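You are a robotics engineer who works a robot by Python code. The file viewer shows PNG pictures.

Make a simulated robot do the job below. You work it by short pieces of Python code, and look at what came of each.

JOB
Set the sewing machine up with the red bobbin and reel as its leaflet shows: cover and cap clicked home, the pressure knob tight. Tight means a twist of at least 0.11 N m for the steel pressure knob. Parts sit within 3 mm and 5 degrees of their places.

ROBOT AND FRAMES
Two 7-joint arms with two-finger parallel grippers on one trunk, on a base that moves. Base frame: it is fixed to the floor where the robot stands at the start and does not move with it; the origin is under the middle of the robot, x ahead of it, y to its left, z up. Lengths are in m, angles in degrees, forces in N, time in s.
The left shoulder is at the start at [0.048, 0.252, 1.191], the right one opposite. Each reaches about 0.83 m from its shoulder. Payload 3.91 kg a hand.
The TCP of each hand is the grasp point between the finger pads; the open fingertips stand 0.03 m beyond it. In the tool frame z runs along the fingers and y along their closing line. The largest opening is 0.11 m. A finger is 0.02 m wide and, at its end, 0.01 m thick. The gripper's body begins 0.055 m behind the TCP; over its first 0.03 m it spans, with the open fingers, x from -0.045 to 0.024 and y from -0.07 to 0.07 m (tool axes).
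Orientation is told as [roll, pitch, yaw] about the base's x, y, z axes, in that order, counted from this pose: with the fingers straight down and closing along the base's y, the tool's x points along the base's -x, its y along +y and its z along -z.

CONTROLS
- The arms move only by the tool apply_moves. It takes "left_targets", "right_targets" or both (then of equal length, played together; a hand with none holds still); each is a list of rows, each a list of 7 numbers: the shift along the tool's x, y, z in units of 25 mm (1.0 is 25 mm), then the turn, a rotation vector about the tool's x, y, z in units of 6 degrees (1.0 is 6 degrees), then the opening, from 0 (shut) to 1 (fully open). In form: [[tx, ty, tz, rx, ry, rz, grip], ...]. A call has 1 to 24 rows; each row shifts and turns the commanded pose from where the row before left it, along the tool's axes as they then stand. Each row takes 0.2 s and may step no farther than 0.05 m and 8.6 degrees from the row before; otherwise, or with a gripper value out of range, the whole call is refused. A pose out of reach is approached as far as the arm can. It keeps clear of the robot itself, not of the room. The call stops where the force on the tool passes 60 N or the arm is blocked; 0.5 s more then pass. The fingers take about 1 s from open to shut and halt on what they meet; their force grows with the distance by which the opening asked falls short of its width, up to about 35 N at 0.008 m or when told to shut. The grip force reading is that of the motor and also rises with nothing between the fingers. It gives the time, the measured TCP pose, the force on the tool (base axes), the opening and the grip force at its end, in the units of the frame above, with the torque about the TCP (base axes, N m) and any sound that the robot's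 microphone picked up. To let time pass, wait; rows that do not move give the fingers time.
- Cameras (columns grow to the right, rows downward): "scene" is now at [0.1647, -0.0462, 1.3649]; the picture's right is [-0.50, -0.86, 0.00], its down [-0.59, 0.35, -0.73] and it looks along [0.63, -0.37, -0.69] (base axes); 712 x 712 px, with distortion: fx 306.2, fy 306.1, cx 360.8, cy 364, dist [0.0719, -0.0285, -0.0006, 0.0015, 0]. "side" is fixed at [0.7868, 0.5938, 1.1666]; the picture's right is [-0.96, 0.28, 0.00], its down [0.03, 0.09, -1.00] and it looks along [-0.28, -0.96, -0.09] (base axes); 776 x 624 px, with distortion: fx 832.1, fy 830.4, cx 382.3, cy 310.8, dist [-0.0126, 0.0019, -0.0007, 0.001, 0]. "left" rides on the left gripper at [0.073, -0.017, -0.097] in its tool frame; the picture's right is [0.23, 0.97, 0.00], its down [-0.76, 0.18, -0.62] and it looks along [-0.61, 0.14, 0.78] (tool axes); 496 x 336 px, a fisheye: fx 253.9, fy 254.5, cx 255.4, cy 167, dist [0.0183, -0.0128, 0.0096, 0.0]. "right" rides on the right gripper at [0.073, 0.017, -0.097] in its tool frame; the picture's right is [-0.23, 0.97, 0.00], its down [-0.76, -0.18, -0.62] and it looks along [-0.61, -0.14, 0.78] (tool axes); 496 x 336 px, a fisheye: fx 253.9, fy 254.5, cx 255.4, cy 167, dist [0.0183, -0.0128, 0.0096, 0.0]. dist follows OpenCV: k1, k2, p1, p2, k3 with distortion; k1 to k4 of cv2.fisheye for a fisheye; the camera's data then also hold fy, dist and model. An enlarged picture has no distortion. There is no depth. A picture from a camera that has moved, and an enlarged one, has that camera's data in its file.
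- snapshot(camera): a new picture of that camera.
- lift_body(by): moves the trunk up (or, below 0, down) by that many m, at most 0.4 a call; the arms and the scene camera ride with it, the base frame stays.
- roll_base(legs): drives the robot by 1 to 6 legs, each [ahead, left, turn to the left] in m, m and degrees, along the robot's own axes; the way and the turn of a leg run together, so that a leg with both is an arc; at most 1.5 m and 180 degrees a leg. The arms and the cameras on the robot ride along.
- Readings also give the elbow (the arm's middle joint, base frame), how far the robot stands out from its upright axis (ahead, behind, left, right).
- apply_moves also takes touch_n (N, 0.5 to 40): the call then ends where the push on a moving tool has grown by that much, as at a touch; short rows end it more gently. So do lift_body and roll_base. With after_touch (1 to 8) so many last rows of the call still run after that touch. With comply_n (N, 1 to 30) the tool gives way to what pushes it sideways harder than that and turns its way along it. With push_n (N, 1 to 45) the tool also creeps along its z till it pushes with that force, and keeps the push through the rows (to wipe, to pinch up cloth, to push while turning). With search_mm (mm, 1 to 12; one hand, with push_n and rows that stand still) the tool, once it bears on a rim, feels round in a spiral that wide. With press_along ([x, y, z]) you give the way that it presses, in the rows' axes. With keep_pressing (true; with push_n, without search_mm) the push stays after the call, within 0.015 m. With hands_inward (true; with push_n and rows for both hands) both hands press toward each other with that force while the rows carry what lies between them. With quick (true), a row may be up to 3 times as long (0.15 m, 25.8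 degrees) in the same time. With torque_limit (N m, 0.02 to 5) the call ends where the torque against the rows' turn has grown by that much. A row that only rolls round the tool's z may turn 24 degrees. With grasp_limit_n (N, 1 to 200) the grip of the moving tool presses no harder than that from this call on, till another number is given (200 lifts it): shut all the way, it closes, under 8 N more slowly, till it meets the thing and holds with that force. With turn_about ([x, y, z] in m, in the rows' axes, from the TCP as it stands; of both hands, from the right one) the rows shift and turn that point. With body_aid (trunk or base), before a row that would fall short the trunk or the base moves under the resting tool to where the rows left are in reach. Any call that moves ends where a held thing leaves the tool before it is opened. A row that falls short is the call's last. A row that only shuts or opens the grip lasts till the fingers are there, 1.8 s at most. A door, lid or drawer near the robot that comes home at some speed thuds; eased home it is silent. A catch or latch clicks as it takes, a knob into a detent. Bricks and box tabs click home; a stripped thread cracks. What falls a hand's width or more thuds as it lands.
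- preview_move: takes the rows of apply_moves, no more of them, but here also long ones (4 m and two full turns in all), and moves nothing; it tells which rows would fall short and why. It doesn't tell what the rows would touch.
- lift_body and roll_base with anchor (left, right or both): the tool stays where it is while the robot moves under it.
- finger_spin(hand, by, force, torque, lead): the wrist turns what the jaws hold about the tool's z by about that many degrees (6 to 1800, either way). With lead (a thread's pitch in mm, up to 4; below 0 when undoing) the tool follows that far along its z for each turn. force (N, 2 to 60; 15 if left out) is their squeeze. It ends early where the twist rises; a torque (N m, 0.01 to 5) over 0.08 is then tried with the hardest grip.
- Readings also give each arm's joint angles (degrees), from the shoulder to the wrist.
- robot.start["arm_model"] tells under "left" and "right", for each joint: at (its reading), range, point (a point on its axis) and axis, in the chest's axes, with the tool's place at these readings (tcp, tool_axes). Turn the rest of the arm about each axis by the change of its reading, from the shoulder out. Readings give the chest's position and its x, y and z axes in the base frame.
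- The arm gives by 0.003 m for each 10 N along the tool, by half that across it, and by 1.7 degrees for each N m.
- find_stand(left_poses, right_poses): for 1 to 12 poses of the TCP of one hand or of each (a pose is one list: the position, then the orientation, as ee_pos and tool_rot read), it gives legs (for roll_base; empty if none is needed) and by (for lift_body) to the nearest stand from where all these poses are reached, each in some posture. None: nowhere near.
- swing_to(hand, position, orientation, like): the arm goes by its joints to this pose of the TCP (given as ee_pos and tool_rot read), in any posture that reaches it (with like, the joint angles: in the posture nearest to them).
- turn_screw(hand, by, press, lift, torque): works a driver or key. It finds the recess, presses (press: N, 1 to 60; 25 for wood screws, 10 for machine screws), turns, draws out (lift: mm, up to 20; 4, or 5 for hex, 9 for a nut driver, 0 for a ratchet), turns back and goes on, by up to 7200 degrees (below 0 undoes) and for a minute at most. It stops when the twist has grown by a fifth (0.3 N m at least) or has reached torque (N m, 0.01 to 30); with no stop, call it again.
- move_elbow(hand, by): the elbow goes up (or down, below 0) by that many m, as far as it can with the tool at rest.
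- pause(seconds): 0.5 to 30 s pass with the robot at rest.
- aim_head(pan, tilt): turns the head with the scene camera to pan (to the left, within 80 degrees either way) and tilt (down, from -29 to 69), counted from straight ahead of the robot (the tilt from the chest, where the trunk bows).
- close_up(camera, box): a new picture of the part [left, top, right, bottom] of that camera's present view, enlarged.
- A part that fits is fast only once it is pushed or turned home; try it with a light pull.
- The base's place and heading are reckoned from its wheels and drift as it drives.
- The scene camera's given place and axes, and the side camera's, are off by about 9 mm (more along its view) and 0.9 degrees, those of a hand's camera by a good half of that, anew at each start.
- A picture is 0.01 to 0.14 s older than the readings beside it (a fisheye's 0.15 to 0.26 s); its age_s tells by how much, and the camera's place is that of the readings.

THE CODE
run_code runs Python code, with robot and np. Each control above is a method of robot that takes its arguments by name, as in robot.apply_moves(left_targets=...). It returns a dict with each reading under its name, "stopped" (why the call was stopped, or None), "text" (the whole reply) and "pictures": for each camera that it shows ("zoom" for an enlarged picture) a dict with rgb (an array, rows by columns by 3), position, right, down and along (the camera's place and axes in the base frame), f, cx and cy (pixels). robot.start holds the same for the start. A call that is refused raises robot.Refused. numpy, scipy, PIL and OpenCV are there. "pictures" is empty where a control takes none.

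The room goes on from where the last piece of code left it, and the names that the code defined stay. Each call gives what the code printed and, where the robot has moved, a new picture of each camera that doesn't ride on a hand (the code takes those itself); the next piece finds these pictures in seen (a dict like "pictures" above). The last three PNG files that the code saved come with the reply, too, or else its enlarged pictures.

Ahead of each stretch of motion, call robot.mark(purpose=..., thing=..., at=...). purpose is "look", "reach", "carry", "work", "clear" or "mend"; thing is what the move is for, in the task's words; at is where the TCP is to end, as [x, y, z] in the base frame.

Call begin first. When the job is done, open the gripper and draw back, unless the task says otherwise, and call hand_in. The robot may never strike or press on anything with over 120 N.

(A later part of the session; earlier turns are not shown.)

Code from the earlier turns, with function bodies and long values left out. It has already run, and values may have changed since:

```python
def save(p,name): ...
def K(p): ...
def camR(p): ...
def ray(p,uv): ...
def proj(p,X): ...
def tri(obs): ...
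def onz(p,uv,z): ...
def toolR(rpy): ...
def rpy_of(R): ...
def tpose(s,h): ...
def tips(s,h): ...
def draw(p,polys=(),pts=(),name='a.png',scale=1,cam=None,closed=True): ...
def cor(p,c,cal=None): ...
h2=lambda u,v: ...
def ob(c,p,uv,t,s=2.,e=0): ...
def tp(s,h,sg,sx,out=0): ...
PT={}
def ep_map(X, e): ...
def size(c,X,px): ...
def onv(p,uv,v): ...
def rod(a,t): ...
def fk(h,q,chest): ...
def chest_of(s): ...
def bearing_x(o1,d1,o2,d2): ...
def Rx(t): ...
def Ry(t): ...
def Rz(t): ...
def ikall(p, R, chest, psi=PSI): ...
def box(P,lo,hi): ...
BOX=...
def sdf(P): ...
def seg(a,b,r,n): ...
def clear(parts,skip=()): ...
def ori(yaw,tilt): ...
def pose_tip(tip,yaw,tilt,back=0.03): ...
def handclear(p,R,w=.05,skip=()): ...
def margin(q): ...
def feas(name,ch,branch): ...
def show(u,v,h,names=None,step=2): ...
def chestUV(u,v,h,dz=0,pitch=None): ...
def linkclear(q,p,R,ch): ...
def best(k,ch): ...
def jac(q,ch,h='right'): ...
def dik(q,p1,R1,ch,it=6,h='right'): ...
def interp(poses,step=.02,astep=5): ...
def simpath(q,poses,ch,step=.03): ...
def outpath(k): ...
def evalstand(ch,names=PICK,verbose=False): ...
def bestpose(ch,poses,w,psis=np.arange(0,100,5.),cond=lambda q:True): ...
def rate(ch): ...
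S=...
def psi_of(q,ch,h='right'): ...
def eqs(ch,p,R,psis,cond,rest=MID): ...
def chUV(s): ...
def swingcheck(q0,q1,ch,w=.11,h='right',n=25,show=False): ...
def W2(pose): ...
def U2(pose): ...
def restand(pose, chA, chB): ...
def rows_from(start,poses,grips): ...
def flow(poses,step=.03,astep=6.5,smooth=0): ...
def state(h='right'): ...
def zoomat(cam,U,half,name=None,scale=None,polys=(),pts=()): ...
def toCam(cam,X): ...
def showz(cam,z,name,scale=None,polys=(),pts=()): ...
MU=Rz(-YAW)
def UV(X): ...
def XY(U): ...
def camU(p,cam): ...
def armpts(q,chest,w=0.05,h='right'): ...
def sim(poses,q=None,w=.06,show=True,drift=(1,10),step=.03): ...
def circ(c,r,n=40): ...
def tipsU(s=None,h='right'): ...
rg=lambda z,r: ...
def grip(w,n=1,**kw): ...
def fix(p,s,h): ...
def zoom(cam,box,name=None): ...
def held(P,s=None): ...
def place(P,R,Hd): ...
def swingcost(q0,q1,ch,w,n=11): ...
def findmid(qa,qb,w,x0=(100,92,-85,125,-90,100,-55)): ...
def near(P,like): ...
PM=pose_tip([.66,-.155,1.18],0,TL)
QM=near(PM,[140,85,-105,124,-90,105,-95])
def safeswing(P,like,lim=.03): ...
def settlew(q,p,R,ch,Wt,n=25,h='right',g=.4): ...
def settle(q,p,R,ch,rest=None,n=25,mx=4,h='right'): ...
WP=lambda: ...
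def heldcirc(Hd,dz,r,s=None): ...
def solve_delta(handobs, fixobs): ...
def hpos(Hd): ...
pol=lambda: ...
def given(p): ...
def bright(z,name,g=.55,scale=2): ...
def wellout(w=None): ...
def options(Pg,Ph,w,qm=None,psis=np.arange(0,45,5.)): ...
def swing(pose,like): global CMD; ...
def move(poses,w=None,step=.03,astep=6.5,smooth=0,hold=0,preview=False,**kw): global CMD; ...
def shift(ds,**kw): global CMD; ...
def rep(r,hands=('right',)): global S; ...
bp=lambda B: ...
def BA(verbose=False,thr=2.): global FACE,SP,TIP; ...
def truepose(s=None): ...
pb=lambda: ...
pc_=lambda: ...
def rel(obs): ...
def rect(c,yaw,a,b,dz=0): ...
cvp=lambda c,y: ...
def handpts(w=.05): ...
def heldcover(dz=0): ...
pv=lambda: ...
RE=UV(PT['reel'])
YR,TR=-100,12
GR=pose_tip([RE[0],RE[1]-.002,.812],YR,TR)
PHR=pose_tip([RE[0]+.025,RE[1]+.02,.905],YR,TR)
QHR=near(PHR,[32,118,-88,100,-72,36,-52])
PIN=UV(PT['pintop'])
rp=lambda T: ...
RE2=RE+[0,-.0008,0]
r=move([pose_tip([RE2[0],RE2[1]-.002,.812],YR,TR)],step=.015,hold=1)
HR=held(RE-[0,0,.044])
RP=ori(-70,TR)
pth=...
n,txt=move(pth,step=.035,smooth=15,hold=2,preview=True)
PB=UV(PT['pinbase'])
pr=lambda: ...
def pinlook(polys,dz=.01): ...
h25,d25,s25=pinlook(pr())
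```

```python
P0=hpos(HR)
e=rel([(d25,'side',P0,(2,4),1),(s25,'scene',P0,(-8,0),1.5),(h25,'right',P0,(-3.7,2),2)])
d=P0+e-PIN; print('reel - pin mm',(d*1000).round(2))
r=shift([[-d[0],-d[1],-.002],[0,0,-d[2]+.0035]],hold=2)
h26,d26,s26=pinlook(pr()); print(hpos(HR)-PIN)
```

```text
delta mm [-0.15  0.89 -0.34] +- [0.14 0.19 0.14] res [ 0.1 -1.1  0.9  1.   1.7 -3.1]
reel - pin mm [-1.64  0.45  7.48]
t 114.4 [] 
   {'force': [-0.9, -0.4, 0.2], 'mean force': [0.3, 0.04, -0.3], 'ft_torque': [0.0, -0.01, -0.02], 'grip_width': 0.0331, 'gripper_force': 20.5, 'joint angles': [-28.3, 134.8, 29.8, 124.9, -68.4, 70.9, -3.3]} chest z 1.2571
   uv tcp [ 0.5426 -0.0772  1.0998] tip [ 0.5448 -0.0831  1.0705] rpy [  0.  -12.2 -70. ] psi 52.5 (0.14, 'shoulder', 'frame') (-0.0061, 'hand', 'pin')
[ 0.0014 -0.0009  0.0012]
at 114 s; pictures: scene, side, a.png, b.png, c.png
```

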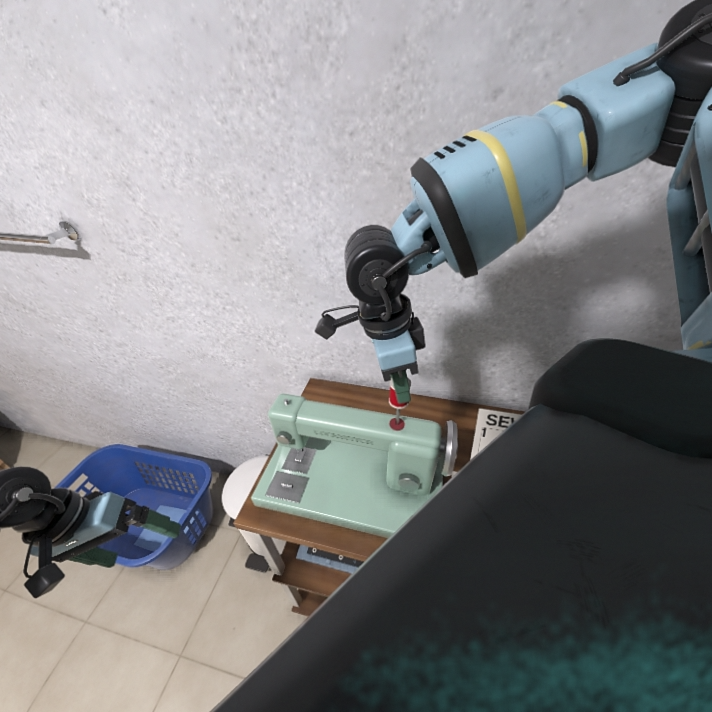

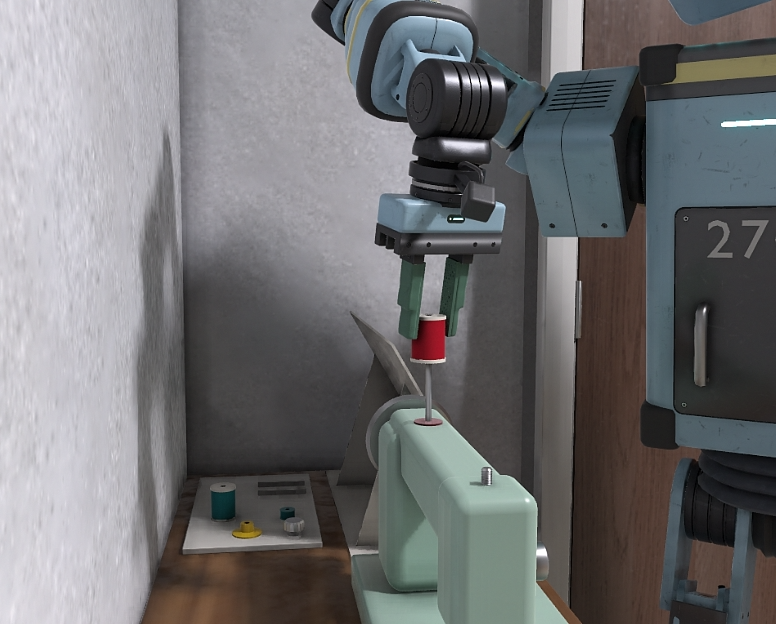

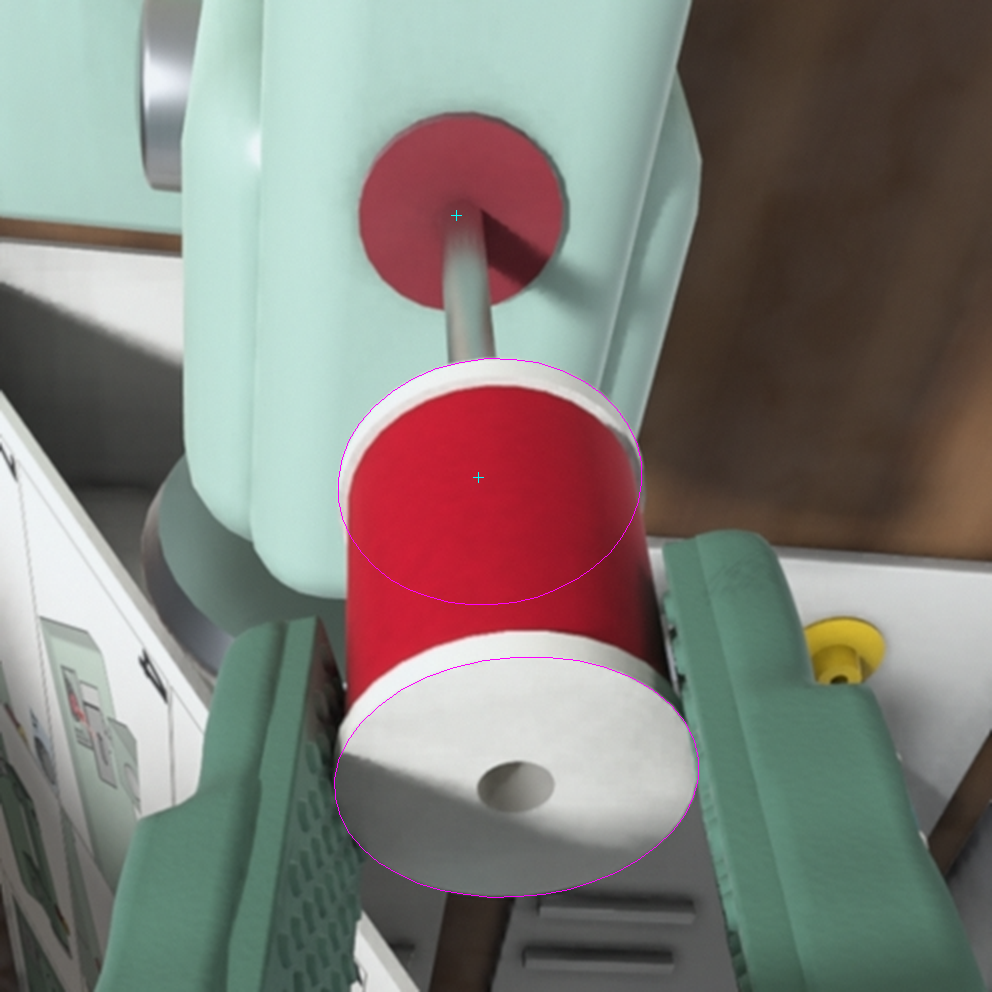

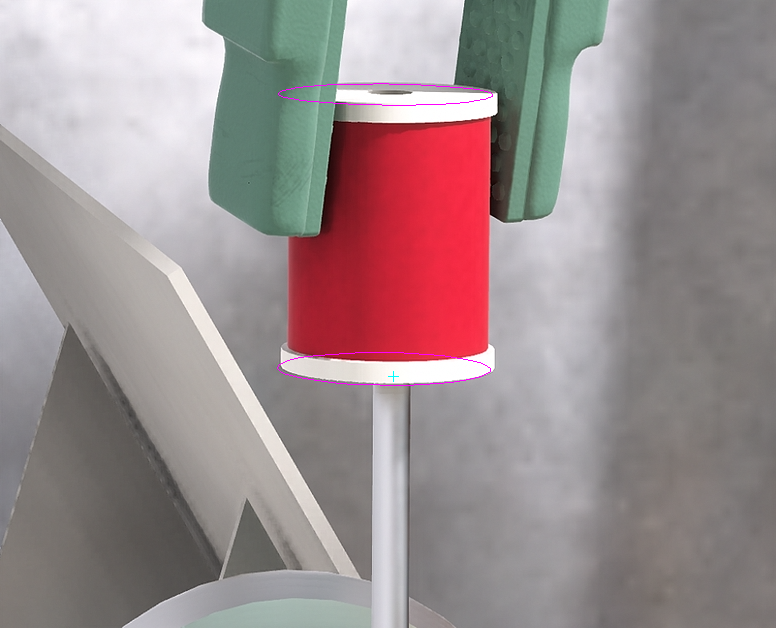

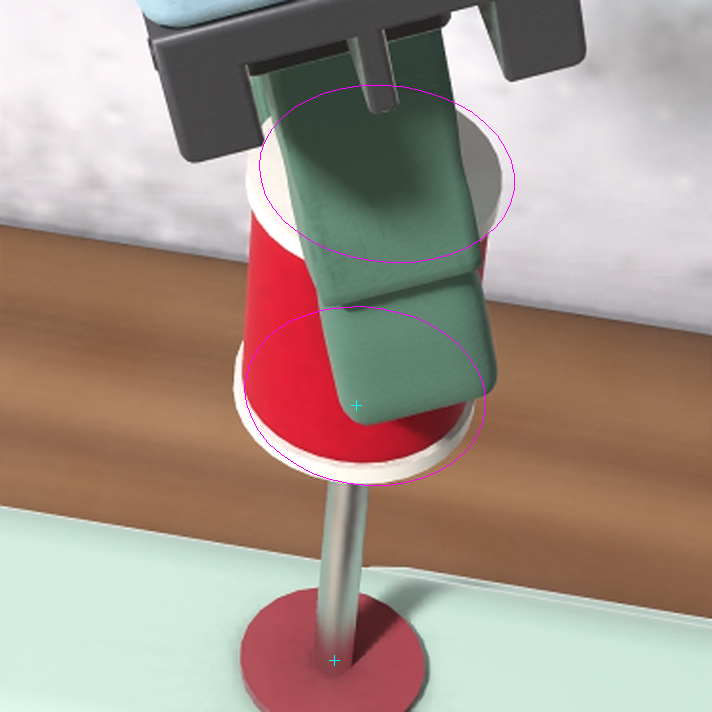

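```python
r=shift([[-.0005,-.0003,-.0005]]+[[0,0,-.0015]]*3+[[0,0,-.005]]*10+[[0,0,-.0012]]*6,touch_n=4)
h27,d27,s27=pinlook(pr(),-.025); print(hpos(HR)-PB)
```

```text
t 119.0 ["stopped in row 20 (right hand): the force on the tool changed by as much as was asked; the commanded pose now lies on the row's line, as far along as the tool got"] STOP
   {'force': [-0.6, 0.3, 0.3], 'ft_torque': [0.01, 0.01, -0.06], 'grip_width': 0.0331, 'gripper_force': 20.4, 'joint angles': [-38.1, 134.1, 30.4, 125.1, -77.3, 66.3, 1.8]} chest z 1.2571
   uv tcp [ 0.5422 -0.0765  1.0422] tip [ 0.5443 -0.0824  1.0129] rpy [ -0.1 -12.1 -70. ] psi 52.7 (0.1378, 'wrist', 'pin') (-0.0211, 'hand', 'pin')
[0.0008 0.0002 0.0012]
at 119 s; pictures: scene, side, a.png, b.png, c.png
```

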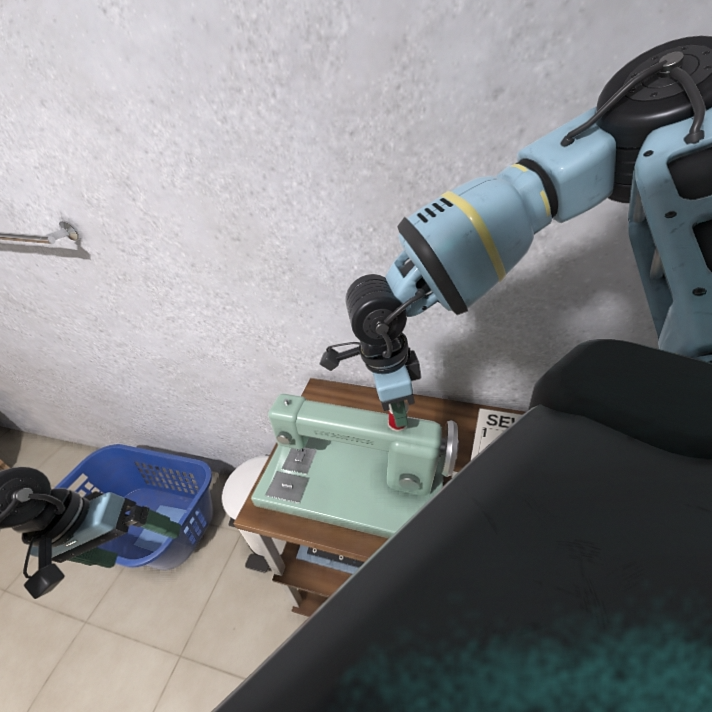

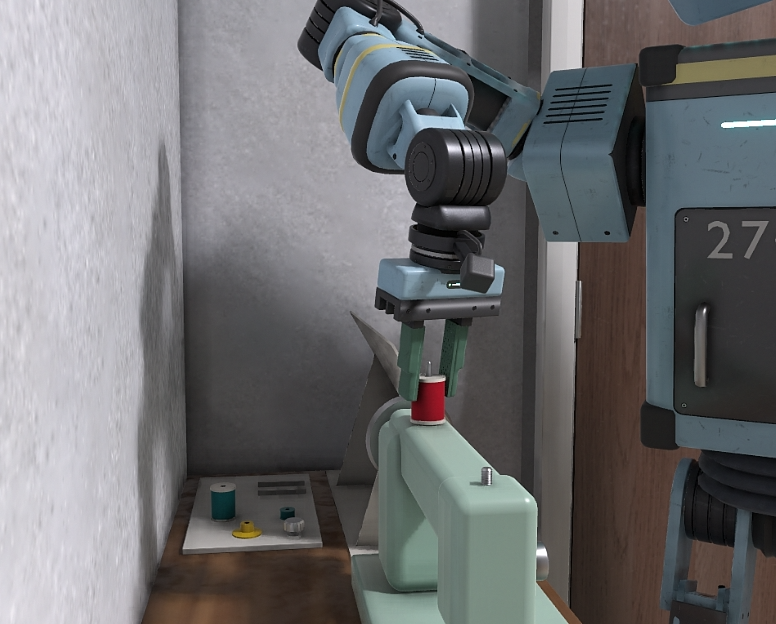

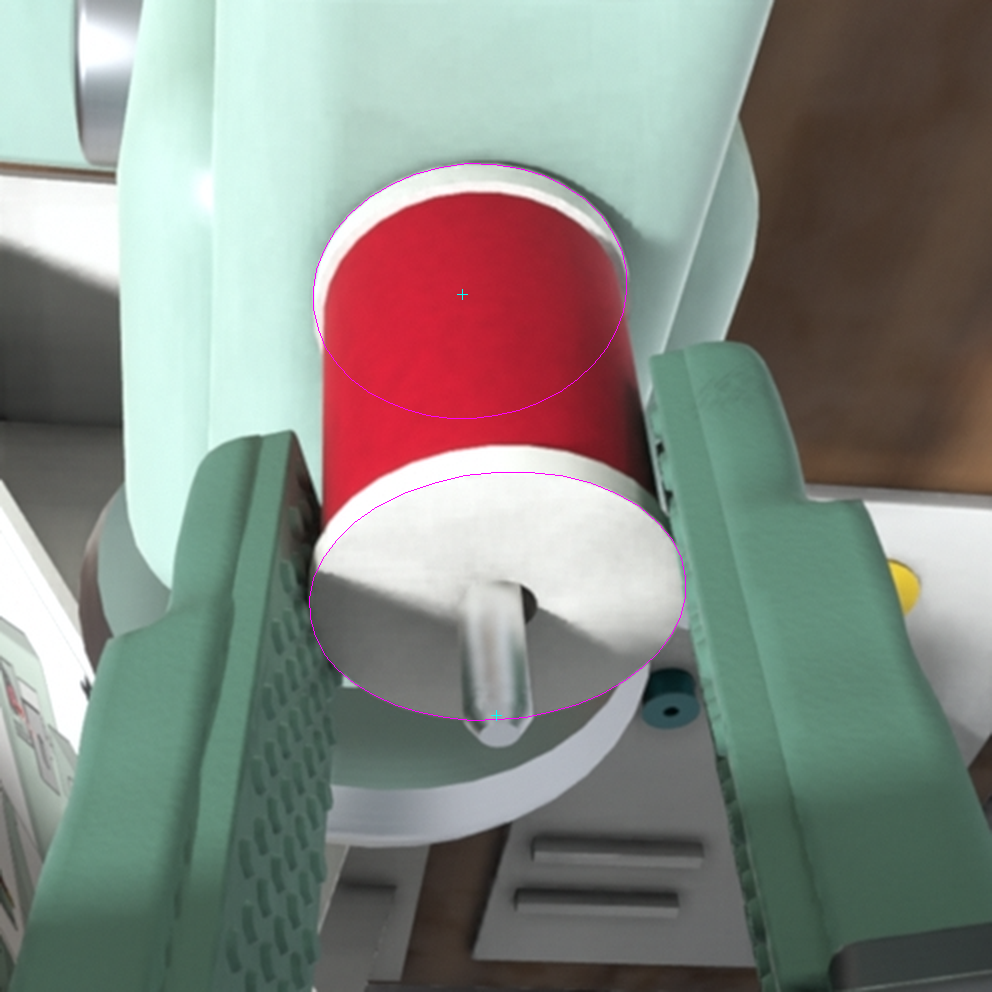

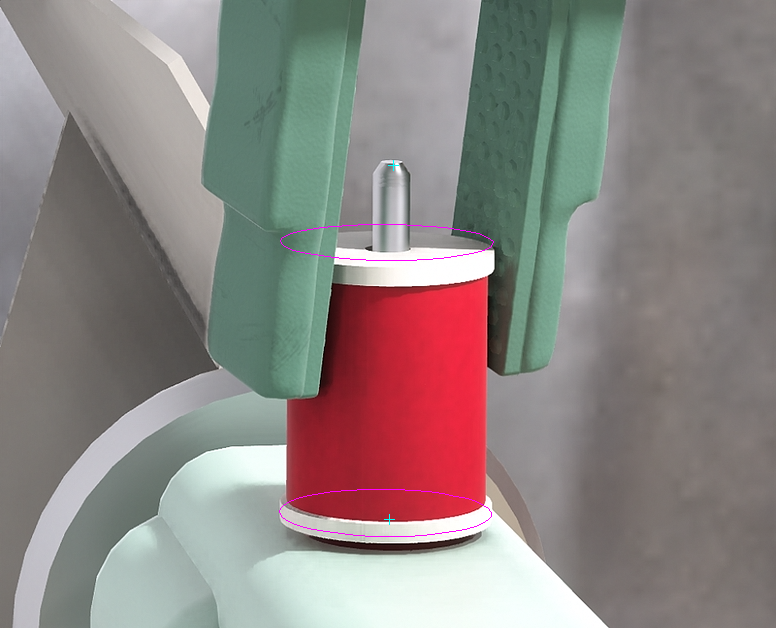

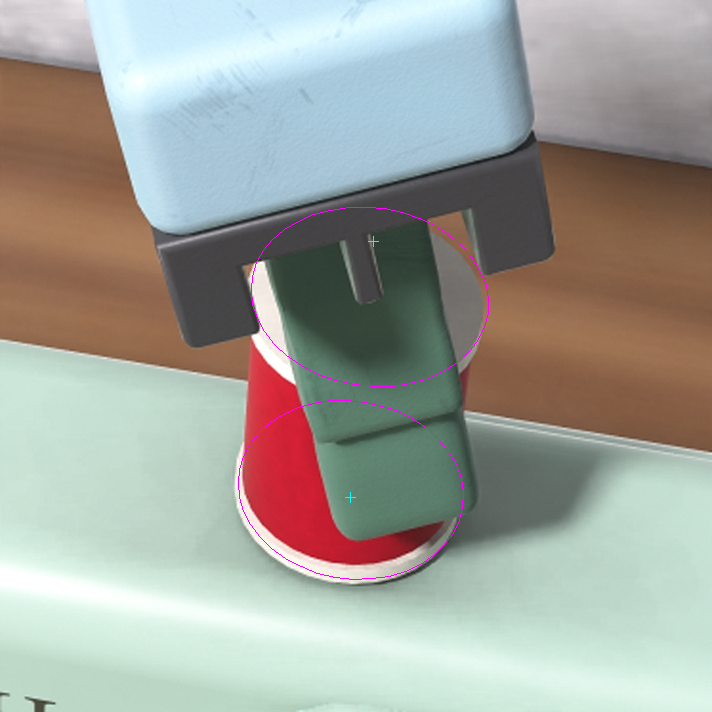

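```python
EXTRA=np.zeros((0,4)); CAP=UV(PT['cap']); YK=-70
T_=U2(tpose(S,'right')); T_=T_[0]+.03*T_[1][:,2]
pth=[pose_tip([T_[0],T_[1],1.062],-70,TR),pose_tip([.60,-.11,1.08],-70,8),pose_tip([.69,-.24,1.02],YK,3),pose_tip([CAP[0],CAP[1],.88],YK,0),pose_tip([CAP[0],CAP[1],.815],YK,0)]
q=sim(pth,w=.045,drift=(10,0)); sim([pose_tip([CAP[0],CAP[1],.792],YK,0)],q,.045,drift=(0,))
n,txt=move(pth,step=.035,smooth=15,hold=2,preview=True); print(n,txt)
assert txt.startswith('every') and n<=24
robot.mark(purpose='clear',thing='red reel',at=XY(pth[0][0]).tolist())
grip(.045)
```

```text
drift 10 [ 15.  95. -54.  94. -88.  42. -57.] psi 49 (0.0543, 'wrist', 'back') (0.0244, 'hand', 'pin') margin 6 err 0.0001
 drift 0 [ -19.   52.   27.   94. -124.   87.  -71.] psi 111 (-0.0271, 'fore', 'leaflet') (0.0244, 'hand', 'pin') margin 6 err 0.0001
 drift 0 [ -17.   51.   24.   91. -125.   84.  -72.] psi 111 (-0.0244, 'fore', 'leaflet') (0.0392, 'hand', 'back') margin 31 err 0.0
19 every row is in reach
t 119.6 [] 
   {'force': [0.5, -0.3, -0.4], 'mean force': [-0.26, 0.07, 0.14], 'ft_torque': [-0.02, -0.01, -0.04], 'grip_width': 0.045, 'gripper_force': 0.0, 'joint angles': [-38.2, 134.1, 30.4, 124.9, -77.3, 66.3, 1.6]} chest z 1.2572
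   uv tcp [ 0.5429 -0.0757  1.0415] tip [ 0.545  -0.0817  1.0122] rpy [ -0.1 -12.1 -70. ] psi 52.7 (0.1376, 'wrist', 'pin') (0.0172, 'hand', 'arm')
at 120 s; pictures: scene, side
```

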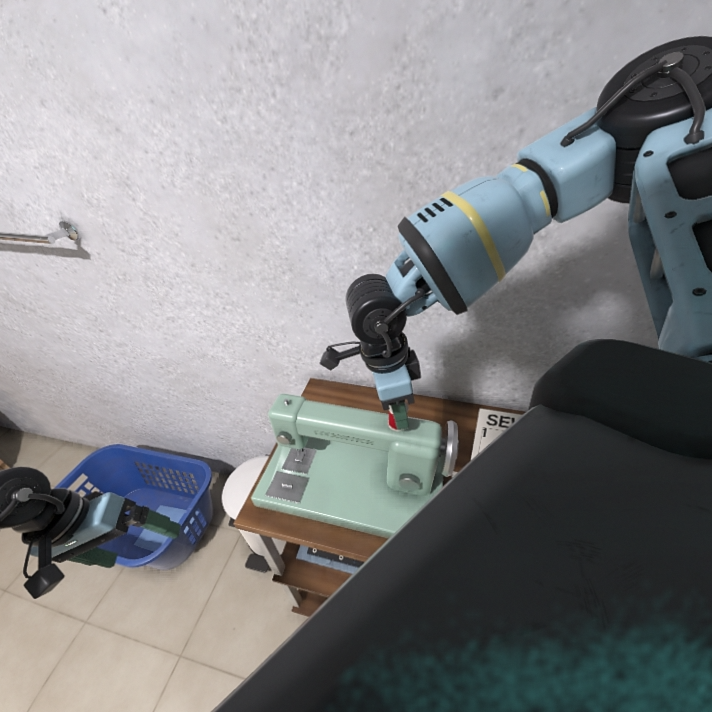

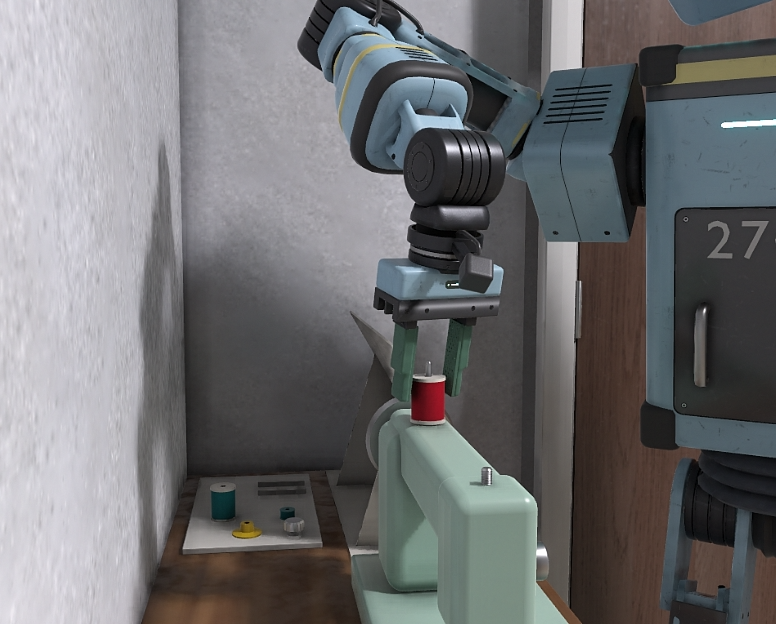

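```python
BOX['reelon']=([.523,-.10,.98],[.563,-.06,1.035])
up=[pose_tip([T_[0],T_[1],1.06],-70,TR),pose_tip([.60,-.10,1.08],-70,8)]
qu=sim(up,w=.045,drift=(10,0))
for z in (.83,.87):
    print(z); options(pose_tip([CAP[0],CAP[1],.792],YK,0),pose_tip([CAP[0],CAP[1],z],YK,0),.045,qm=qu,psis=np.arange(10,50,6.))
```

```text
drift 10 [-19. 132.  17. 120. -66.  66. -17.] psi 50 (0.1407, 'shoulder', 'frame') (0.0059, 'hand', 'reelon') margin 6 err 0.0
 drift 0 [-25. 123.  29. 120. -73.  77. -13.] psi 62 (0.1407, 'shoulder', 'frame') (0.0059, 'hand', 'reelon') margin 14 err 0.0
0.83
10.0 [-41. 121. -27.  96. -34.  16. -88.] ((-0.0047, 'hand', 'pillar'), np.float64(0.064), np.float64(0.0))  drift 0 [-52. 118. -18.  92. -34.  15. -87.] psi 9 (0.0539, 'wrist', 'back') (0.0389, 'hand', 'back') margin 14 err 0.0
16.0 [-37. 117. -26.  96. -48.  19. -76.] ((0.0087, 'hand', 'pillar'), np.float64(0.055), np.float64(0.0))  drift 0 [-49. 114. -16.  92. -50.  18. -75.] psi 15 (0.0539, 'wrist', 'back') (0.0389, 'hand', 'back') margin 17 err 0.0
22.0 [-33. 113. -26.  96. -59.  23. -69.] ((0.0201, 'hand', 'pillar'), np.float64(0.049), np.float64(0.0))  drift 0 [-46. 110. -14.  92. -63.  22. -67.] psi 22 (0.0539, 'wrist', 'back') (0.0389, 'hand', 'back') margin 20 err 0.0
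28.0 [-27. 109. -26.  96. -67.  27. -64.] ((0.0269, 'hand', 'reelon'), np.float64(0.045), np.float64(0.0))  drift 0 [-41. 104. -12.  92. -74.  28. -61.] psi 31 (0.0539, 'wrist', 'back') (0.0389, 'hand', 'back') margin 25 err 0.0001
34.0 [-21. 106. -28.  96. -74.  32. -61.] ((0.0322, 'hand', 'reelon'), np.float64(0.043), np.float64(0.0))  drift 0 [-30.  96. -15.  92. -84.  37. -58.] psi 43 (0.0539, 'wrist', 'back') (0.0389, 'hand', 'back') margin 36 err 0.0001
40.0 [-12. 102. -33.  96. -79.  36. -59.] ((0.0364, 'hand', 'reelon'), np.float64(0.045), np.float64(0.0))  drift 0 [-14.  93. -27.  92. -88.  40. -57.] psi 48 (0.0539, 'wrist', 'back') (0.0389, 'hand', 'back') margin 49 err 0.0
46.0 [  4.  98. -44.  96. -84.  41. -58.] ((0.0332, 'hand', 'back'), np.float64(0.053), np.float64(0.0))  drift 0 [  3.  92. -43.  92. -89.  41. -57.] psi 50 (0.0539, 'wrist', 'back') (0.0389, 'hand', 'back') margin 50 err 0.0
0.87
10.0 [-31. 125. -34. 100. -31.  19. -90.] ((-0.0049, 'hand', 'wheel'), np.float64(0.061), np.float64(0.0))  drift 0 [-52. 119. -18.  92. -33.  14. -89.] psi 9 (0.0537, 'wrist', 'back') (0.0387, 'hand', 'back') margin 14 err 0.0
16.0 [-27. 121. -34. 100. -45.  22. -79.] ((0.006, 'hand', 'wheel'), np.float64(0.05), np.float64(0.0))  drift 0 [-49. 115. -16.  92. -49.  17. -76.] psi 15 (0.0537, 'wrist', 'back') (0.0387, 'hand', 'back') margin 17 err 0.0
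22.0 [-22. 117. -34. 100. -55.  25. -71.] ((0.0163, 'hand', 'wheel'), np.float64(0.042), np.float64(0.0))  drift 0 [-46. 110. -14.  92. -63.  22. -66.] psi 23 (0.0537, 'wrist', 'back') (0.0387, 'hand', 'back') margin 20 err 0.0
28.0 [-16. 114. -36. 100. -64.  29. -66.] ((0.0278, 'hand', 'wheel'), np.float64(0.037), np.float64(0.0))  drift 0 [-38. 101. -12.  92. -78.  31. -59.] psi 35 (0.0537, 'wrist', 'back') (0.0387, 'hand', 'back') margin 28 err 0.0
34.0 [ -9. 110. -38. 100. -70.  34. -63.] ((0.0351, 'hand', 'reelon'), np.float64(0.036), np.float64(0.0))  drift 0 [-19.  93. -22.  92. -87.  40. -57.] psi 47 (0.0537, 'wrist', 'back') (0.0387, 'hand', 'back') margin 41 err 0.0001
40.0 [  1. 107. -43. 100. -76.  38. -60.] ((0.0382, 'hand', 'back'), np.float64(0.038), np.float64(0.0))  drift 0 [ -4.  92. -36.  92. -89.  41. -57.] psi 49 (0.0537, 'wrist', 'back') (0.0387, 'hand', 'back') margin 45 err 0.0
46.0 [ 13. 104. -51. 100. -81.  43. -59.] ((0.0363, 'hand', 'back'), np.float64(0.047), np.float64(0.0))  drift 0 [ 10.  92. -50.  92. -89.  42. -57.] psi 50 (0.0537, 'wrist', 'back') (0.0387, 'hand', 'back') margin 46 err 0.0
at 120 s; pictures: none, as the robot has not moved
```

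```python
PX=pose_tip([.635,-.115,1.08],-70,6)
up=[pose_tip([T_[0],T_[1],1.06],-70,TR),PX]
qu=sim(up,w=.045,drift=(10,0))
PHK=pose_tip([CAP[0],CAP[1],.825],YK,0); QHK=near(PHK,[-27,108,-26,96,-69,28,-63]); print(QHK,swingcheck(qu,QHK,chUV(S),.045))
assert swingcheck(qu,QHK,chUV(S),.045)[0][0]>.03
move(up,step=.03,smooth=10)
robot.mark(purpose='reach',thing='cap',at=XY(pose_tip([CAP[0],CAP[1],.792],YK,0)[0]).tolist())
safeswing(PHK,QHK,.025)
st28=S
cp=lambda T:[circ(T,.008),circ(T-[0,0,.0145],.0193)]
h28=zoomat('right',CAP,65,'a.png',polys=tipsU()+cp(CAP),pts=[CAP]); d28=zoomat('side',CAP+[-.02,0,.005],52,'b.png',polys=tipsU()+cp(CAP),pts=[CAP])
print((MU@(h28['given'][0]-h28['position'])*1000).round(1))
```

```text
drift 10 [-16. 128.  13. 116. -67.  67. -24.] psi 53 (0.1407, 'shoulder', 'frame') (0.0059, 'hand', 'reelon') margin 6 err 0.0
 drift 0 [-23. 117.  26. 116. -74.  78. -20.] psi 66 (0.1404, 'fore', 'back') (0.0059, 'hand', 'reelon') margin 14 err 0.0
[-27.4632 108.1704 -25.6918  95.7041 -69.2878  27.7244 -62.7712] ((0.0391, 'hand', 'back'), np.float64(0.042), np.float64(0.0))
t 121.3 [] 
   {'force': [-0.3, 0.5, 0.0], 'ft_torque': [-0.04, -0.01, 0.0], 'grip_width': 0.045, 'gripper_force': 0.0, 'joint angles': [-22.2, 117.8, 24.9, 116.0, -74.2, 77.5, -20.9]} chest z 1.2571
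   uv tcp [ 0.6349 -0.1136  1.109 ] tip [ 0.636  -0.1165  1.0792] rpy [  0.1  -5.9 -70.1] psi 65.5 (0.1399, 'fore', 'back') (0.0606, 'hand', 'reelon')
   off target mm [ 1.  -1.6 -0.8]
swing [-27. 108. -26.  96. -69.  28. -63.] ((0.039, 'hand', 'back'), np.float64(0.041), np.float64(0.0))
t 123.6 [] 
   {'force': [-0.2, -0.4, -0.7], 'ft_torque': [0.02, -0.01, -0.01], 'grip_width': 0.045, 'gripper_force': 0.2, 'joint angles': [-26.5, 107.2, -25.5, 95.4, -70.7, 28.9, -62.2]} chest z 1.2573
   uv tcp [ 0.7205 -0.342   0.8559] tip [ 0.7205 -0.342   0.8259] rpy [  0.   0. -70.] psi 30.6 (0.0532, 'wrist', 'back') (0.038, 'hand', 'back')
[ 1.2 -0.2 -0.9]
at 124 s; pictures: scene, side, a.png, b.png
```

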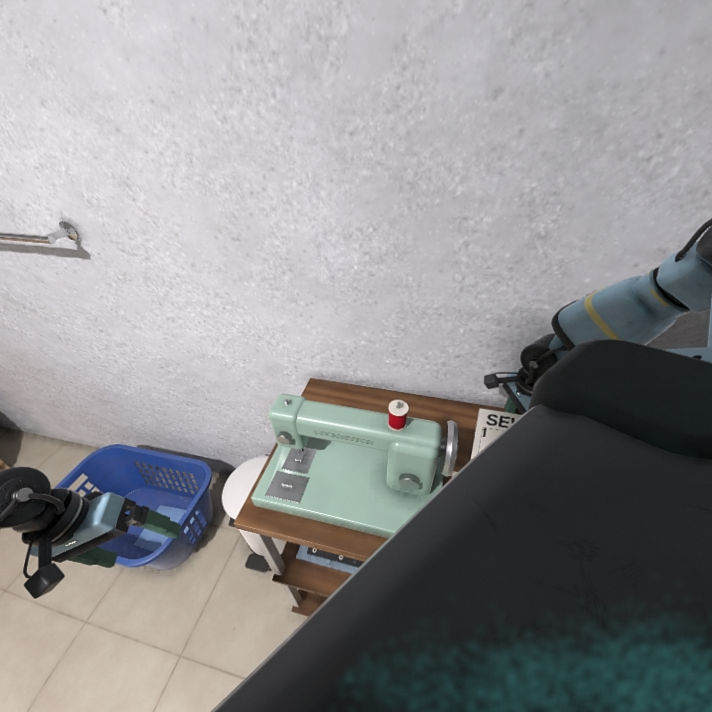

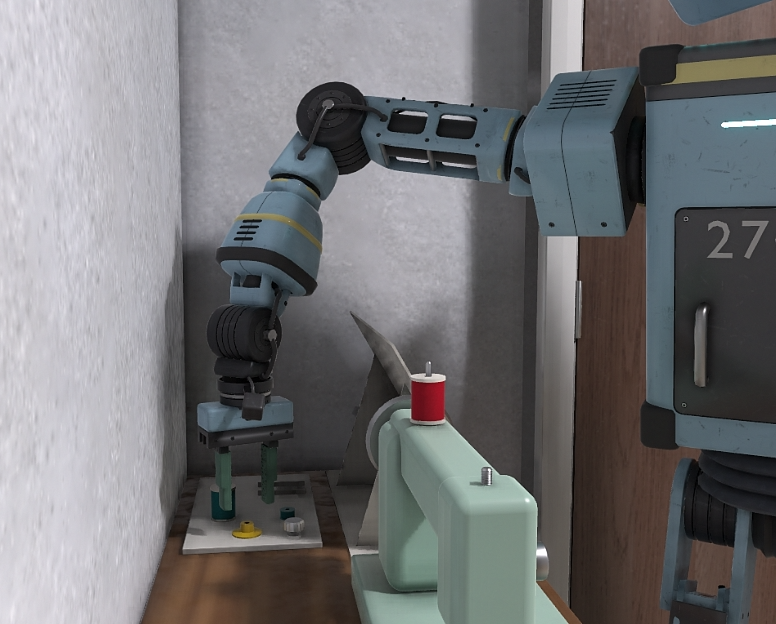

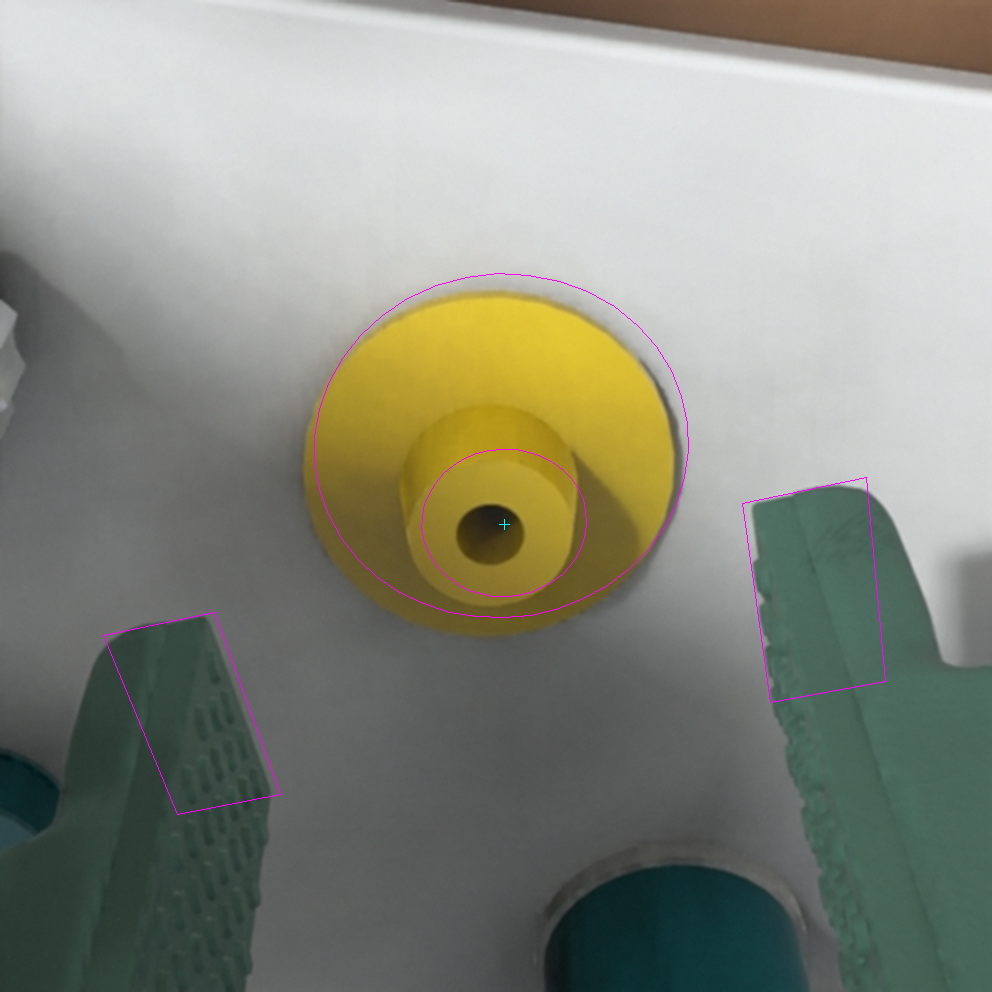

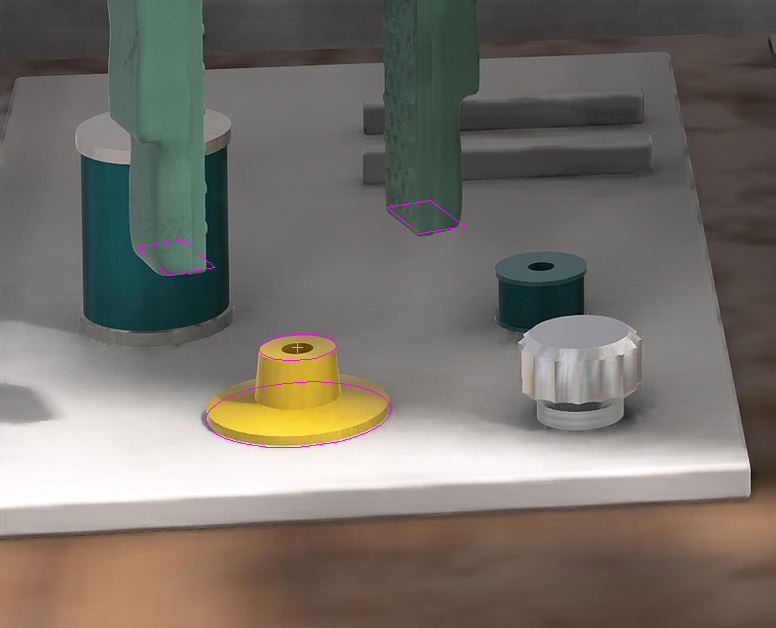

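```python
import inspect
print(CAP, tipsU())
```

```text
[ 0.7217 -0.3418  0.8021] [array([[ 0.7451, -0.3437,  0.8259],
       [ 0.7382, -0.3249,  0.8259],
       [ 0.7476, -0.3215,  0.8259],
       [ 0.7544, -0.3403,  0.8259]]), array([[ 0.7028, -0.3591,  0.8259],
       [ 0.6959, -0.3403,  0.8259],
       [ 0.6865, -0.3437,  0.8259],
       [ 0.6934, -0.3625,  0.8259]])]
at 124 s; pictures: none, as the robot has not moved
```

```python
C2=np.array([.7213,-.3430,.8021])
za=zoomat('right',C2,70,'a.png',polys=cp(C2),pts=[C2])
zb=zoomat('side',C2+[0,0,.015],52,'b.png',polys=cp(C2)+tipsU(),pts=[C2])
zc=zoomat('scene',C2+[0,0,.01],30,'c.png',polys=cp(C2)+tipsU(),pts=[C2])
```

```text
at 124 s; pictures: a.png, b.png, c.png
```

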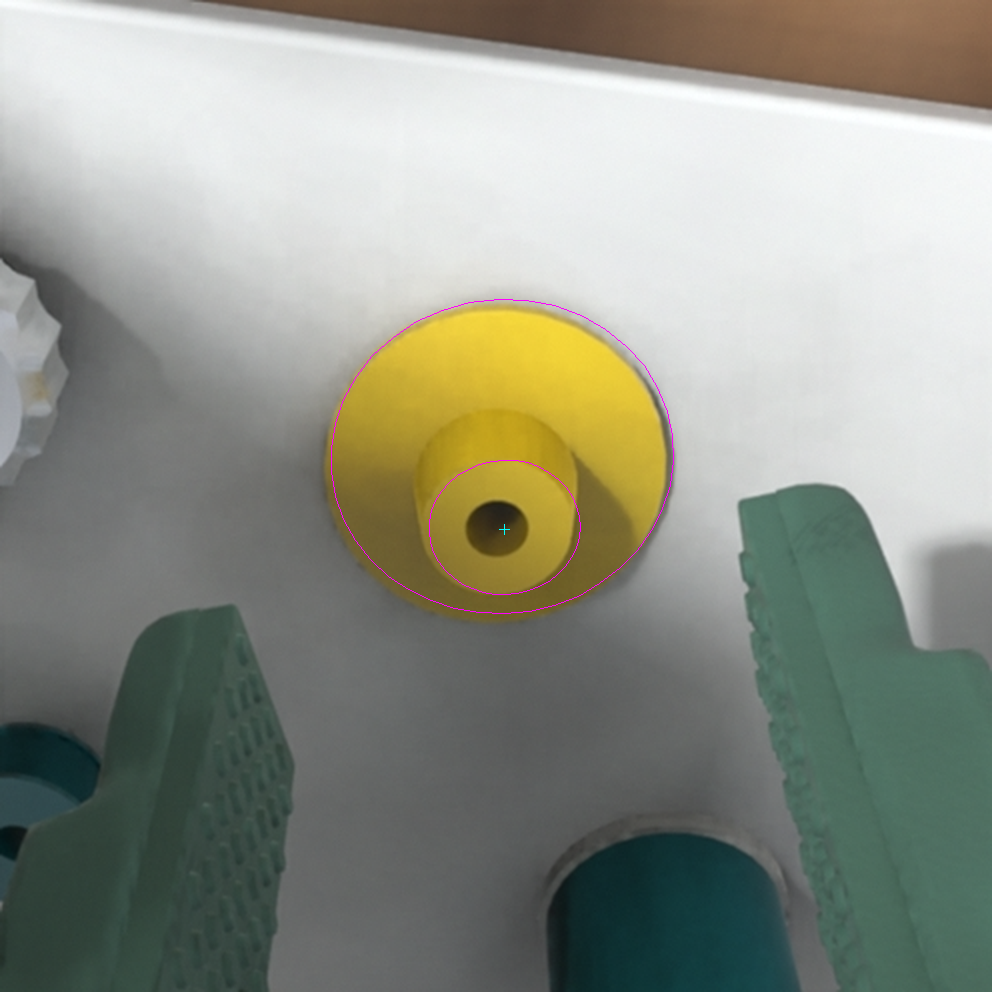

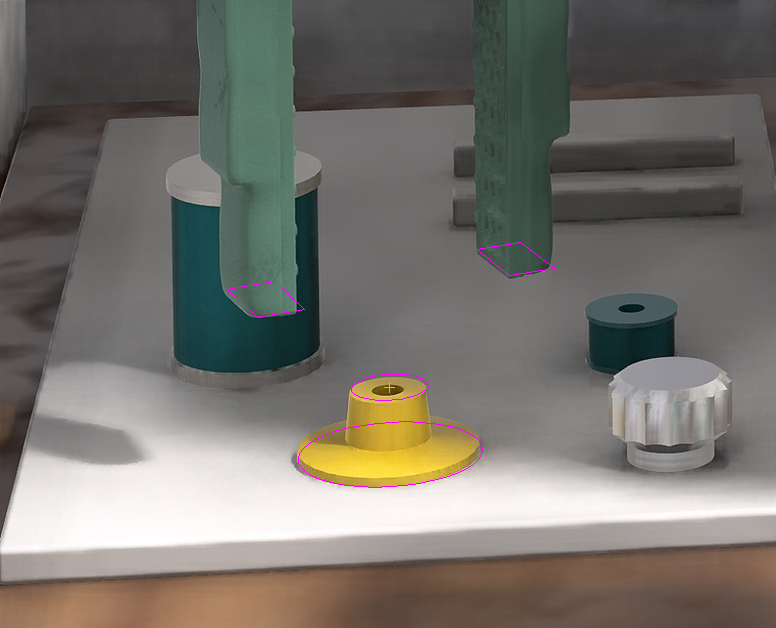

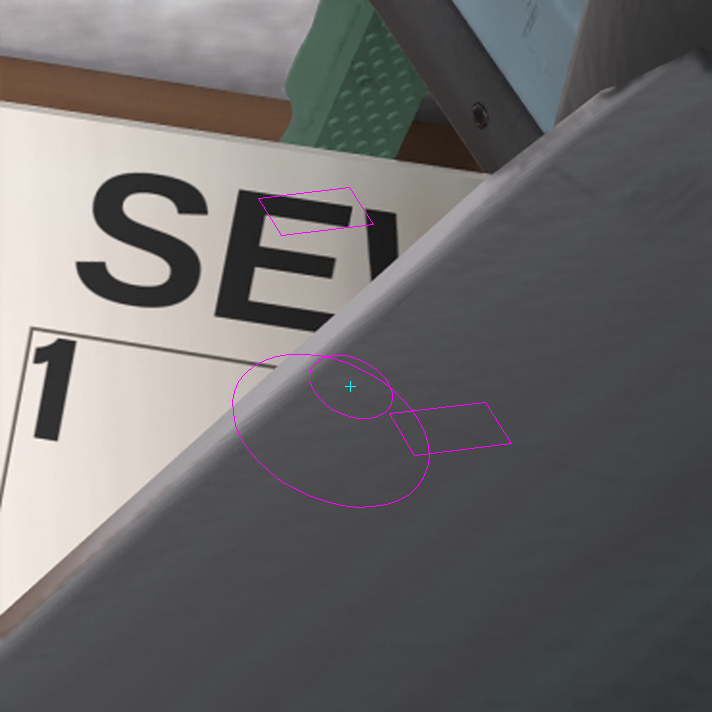

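```python
PGK=pose_tip([.7211,-.3431,.7920],-70,0)
sim([PGK],w=.034)
robot.mark(purpose="reach",thing="cap",at=XY(PGK[0]).tolist())
move([PGK],w=.032,step=.012,hold=2)
za=zoomat('right',C2,70,'a.png',polys=cp(C2),pts=[C2])
zb=zoomat('side',C2+[0,0,.005],40,'b.png',polys=tipsU(),pts=[C2])
```

```text
drift 1 [-26.  95. -18.  92. -86.  38. -58.] psi 45 (0.054, 'wrist', 'back') (0.0389, 'hand', 'back') margin 39 err 0.0
 drift 10 [ 16.  92. -55.  92. -89.  42. -57.] psi 50 (0.054, 'wrist', 'back') (0.0389, 'hand', 'back') margin 50 err 0.0
t 125.0 [] 
   {'force': [-0.1, 0.6, -0.2], 'mean force': [0.03, -0.1, 0.44], 'ft_torque': [0.04, 0.02, -0.02], 'grip_width': 0.0316, 'gripper_force': 0.1, 'joint angles': [-38.6, 100.5, -11.2, 91.1, -78.2, 31.6, -59.7]} chest z 1.2573
   uv tcp [ 0.7213 -0.3434  0.8213] tip [ 0.7213 -0.3434  0.7913] rpy [ -0.1   0.  -69.9] psi 36.1 (0.0533, 'wrist', 'back') (0.0382, 'hand', 'back')
   off target mm [ 0.2 -0.3 -0.7]
at 125 s; pictures: scene, side, a.png, b.png
```

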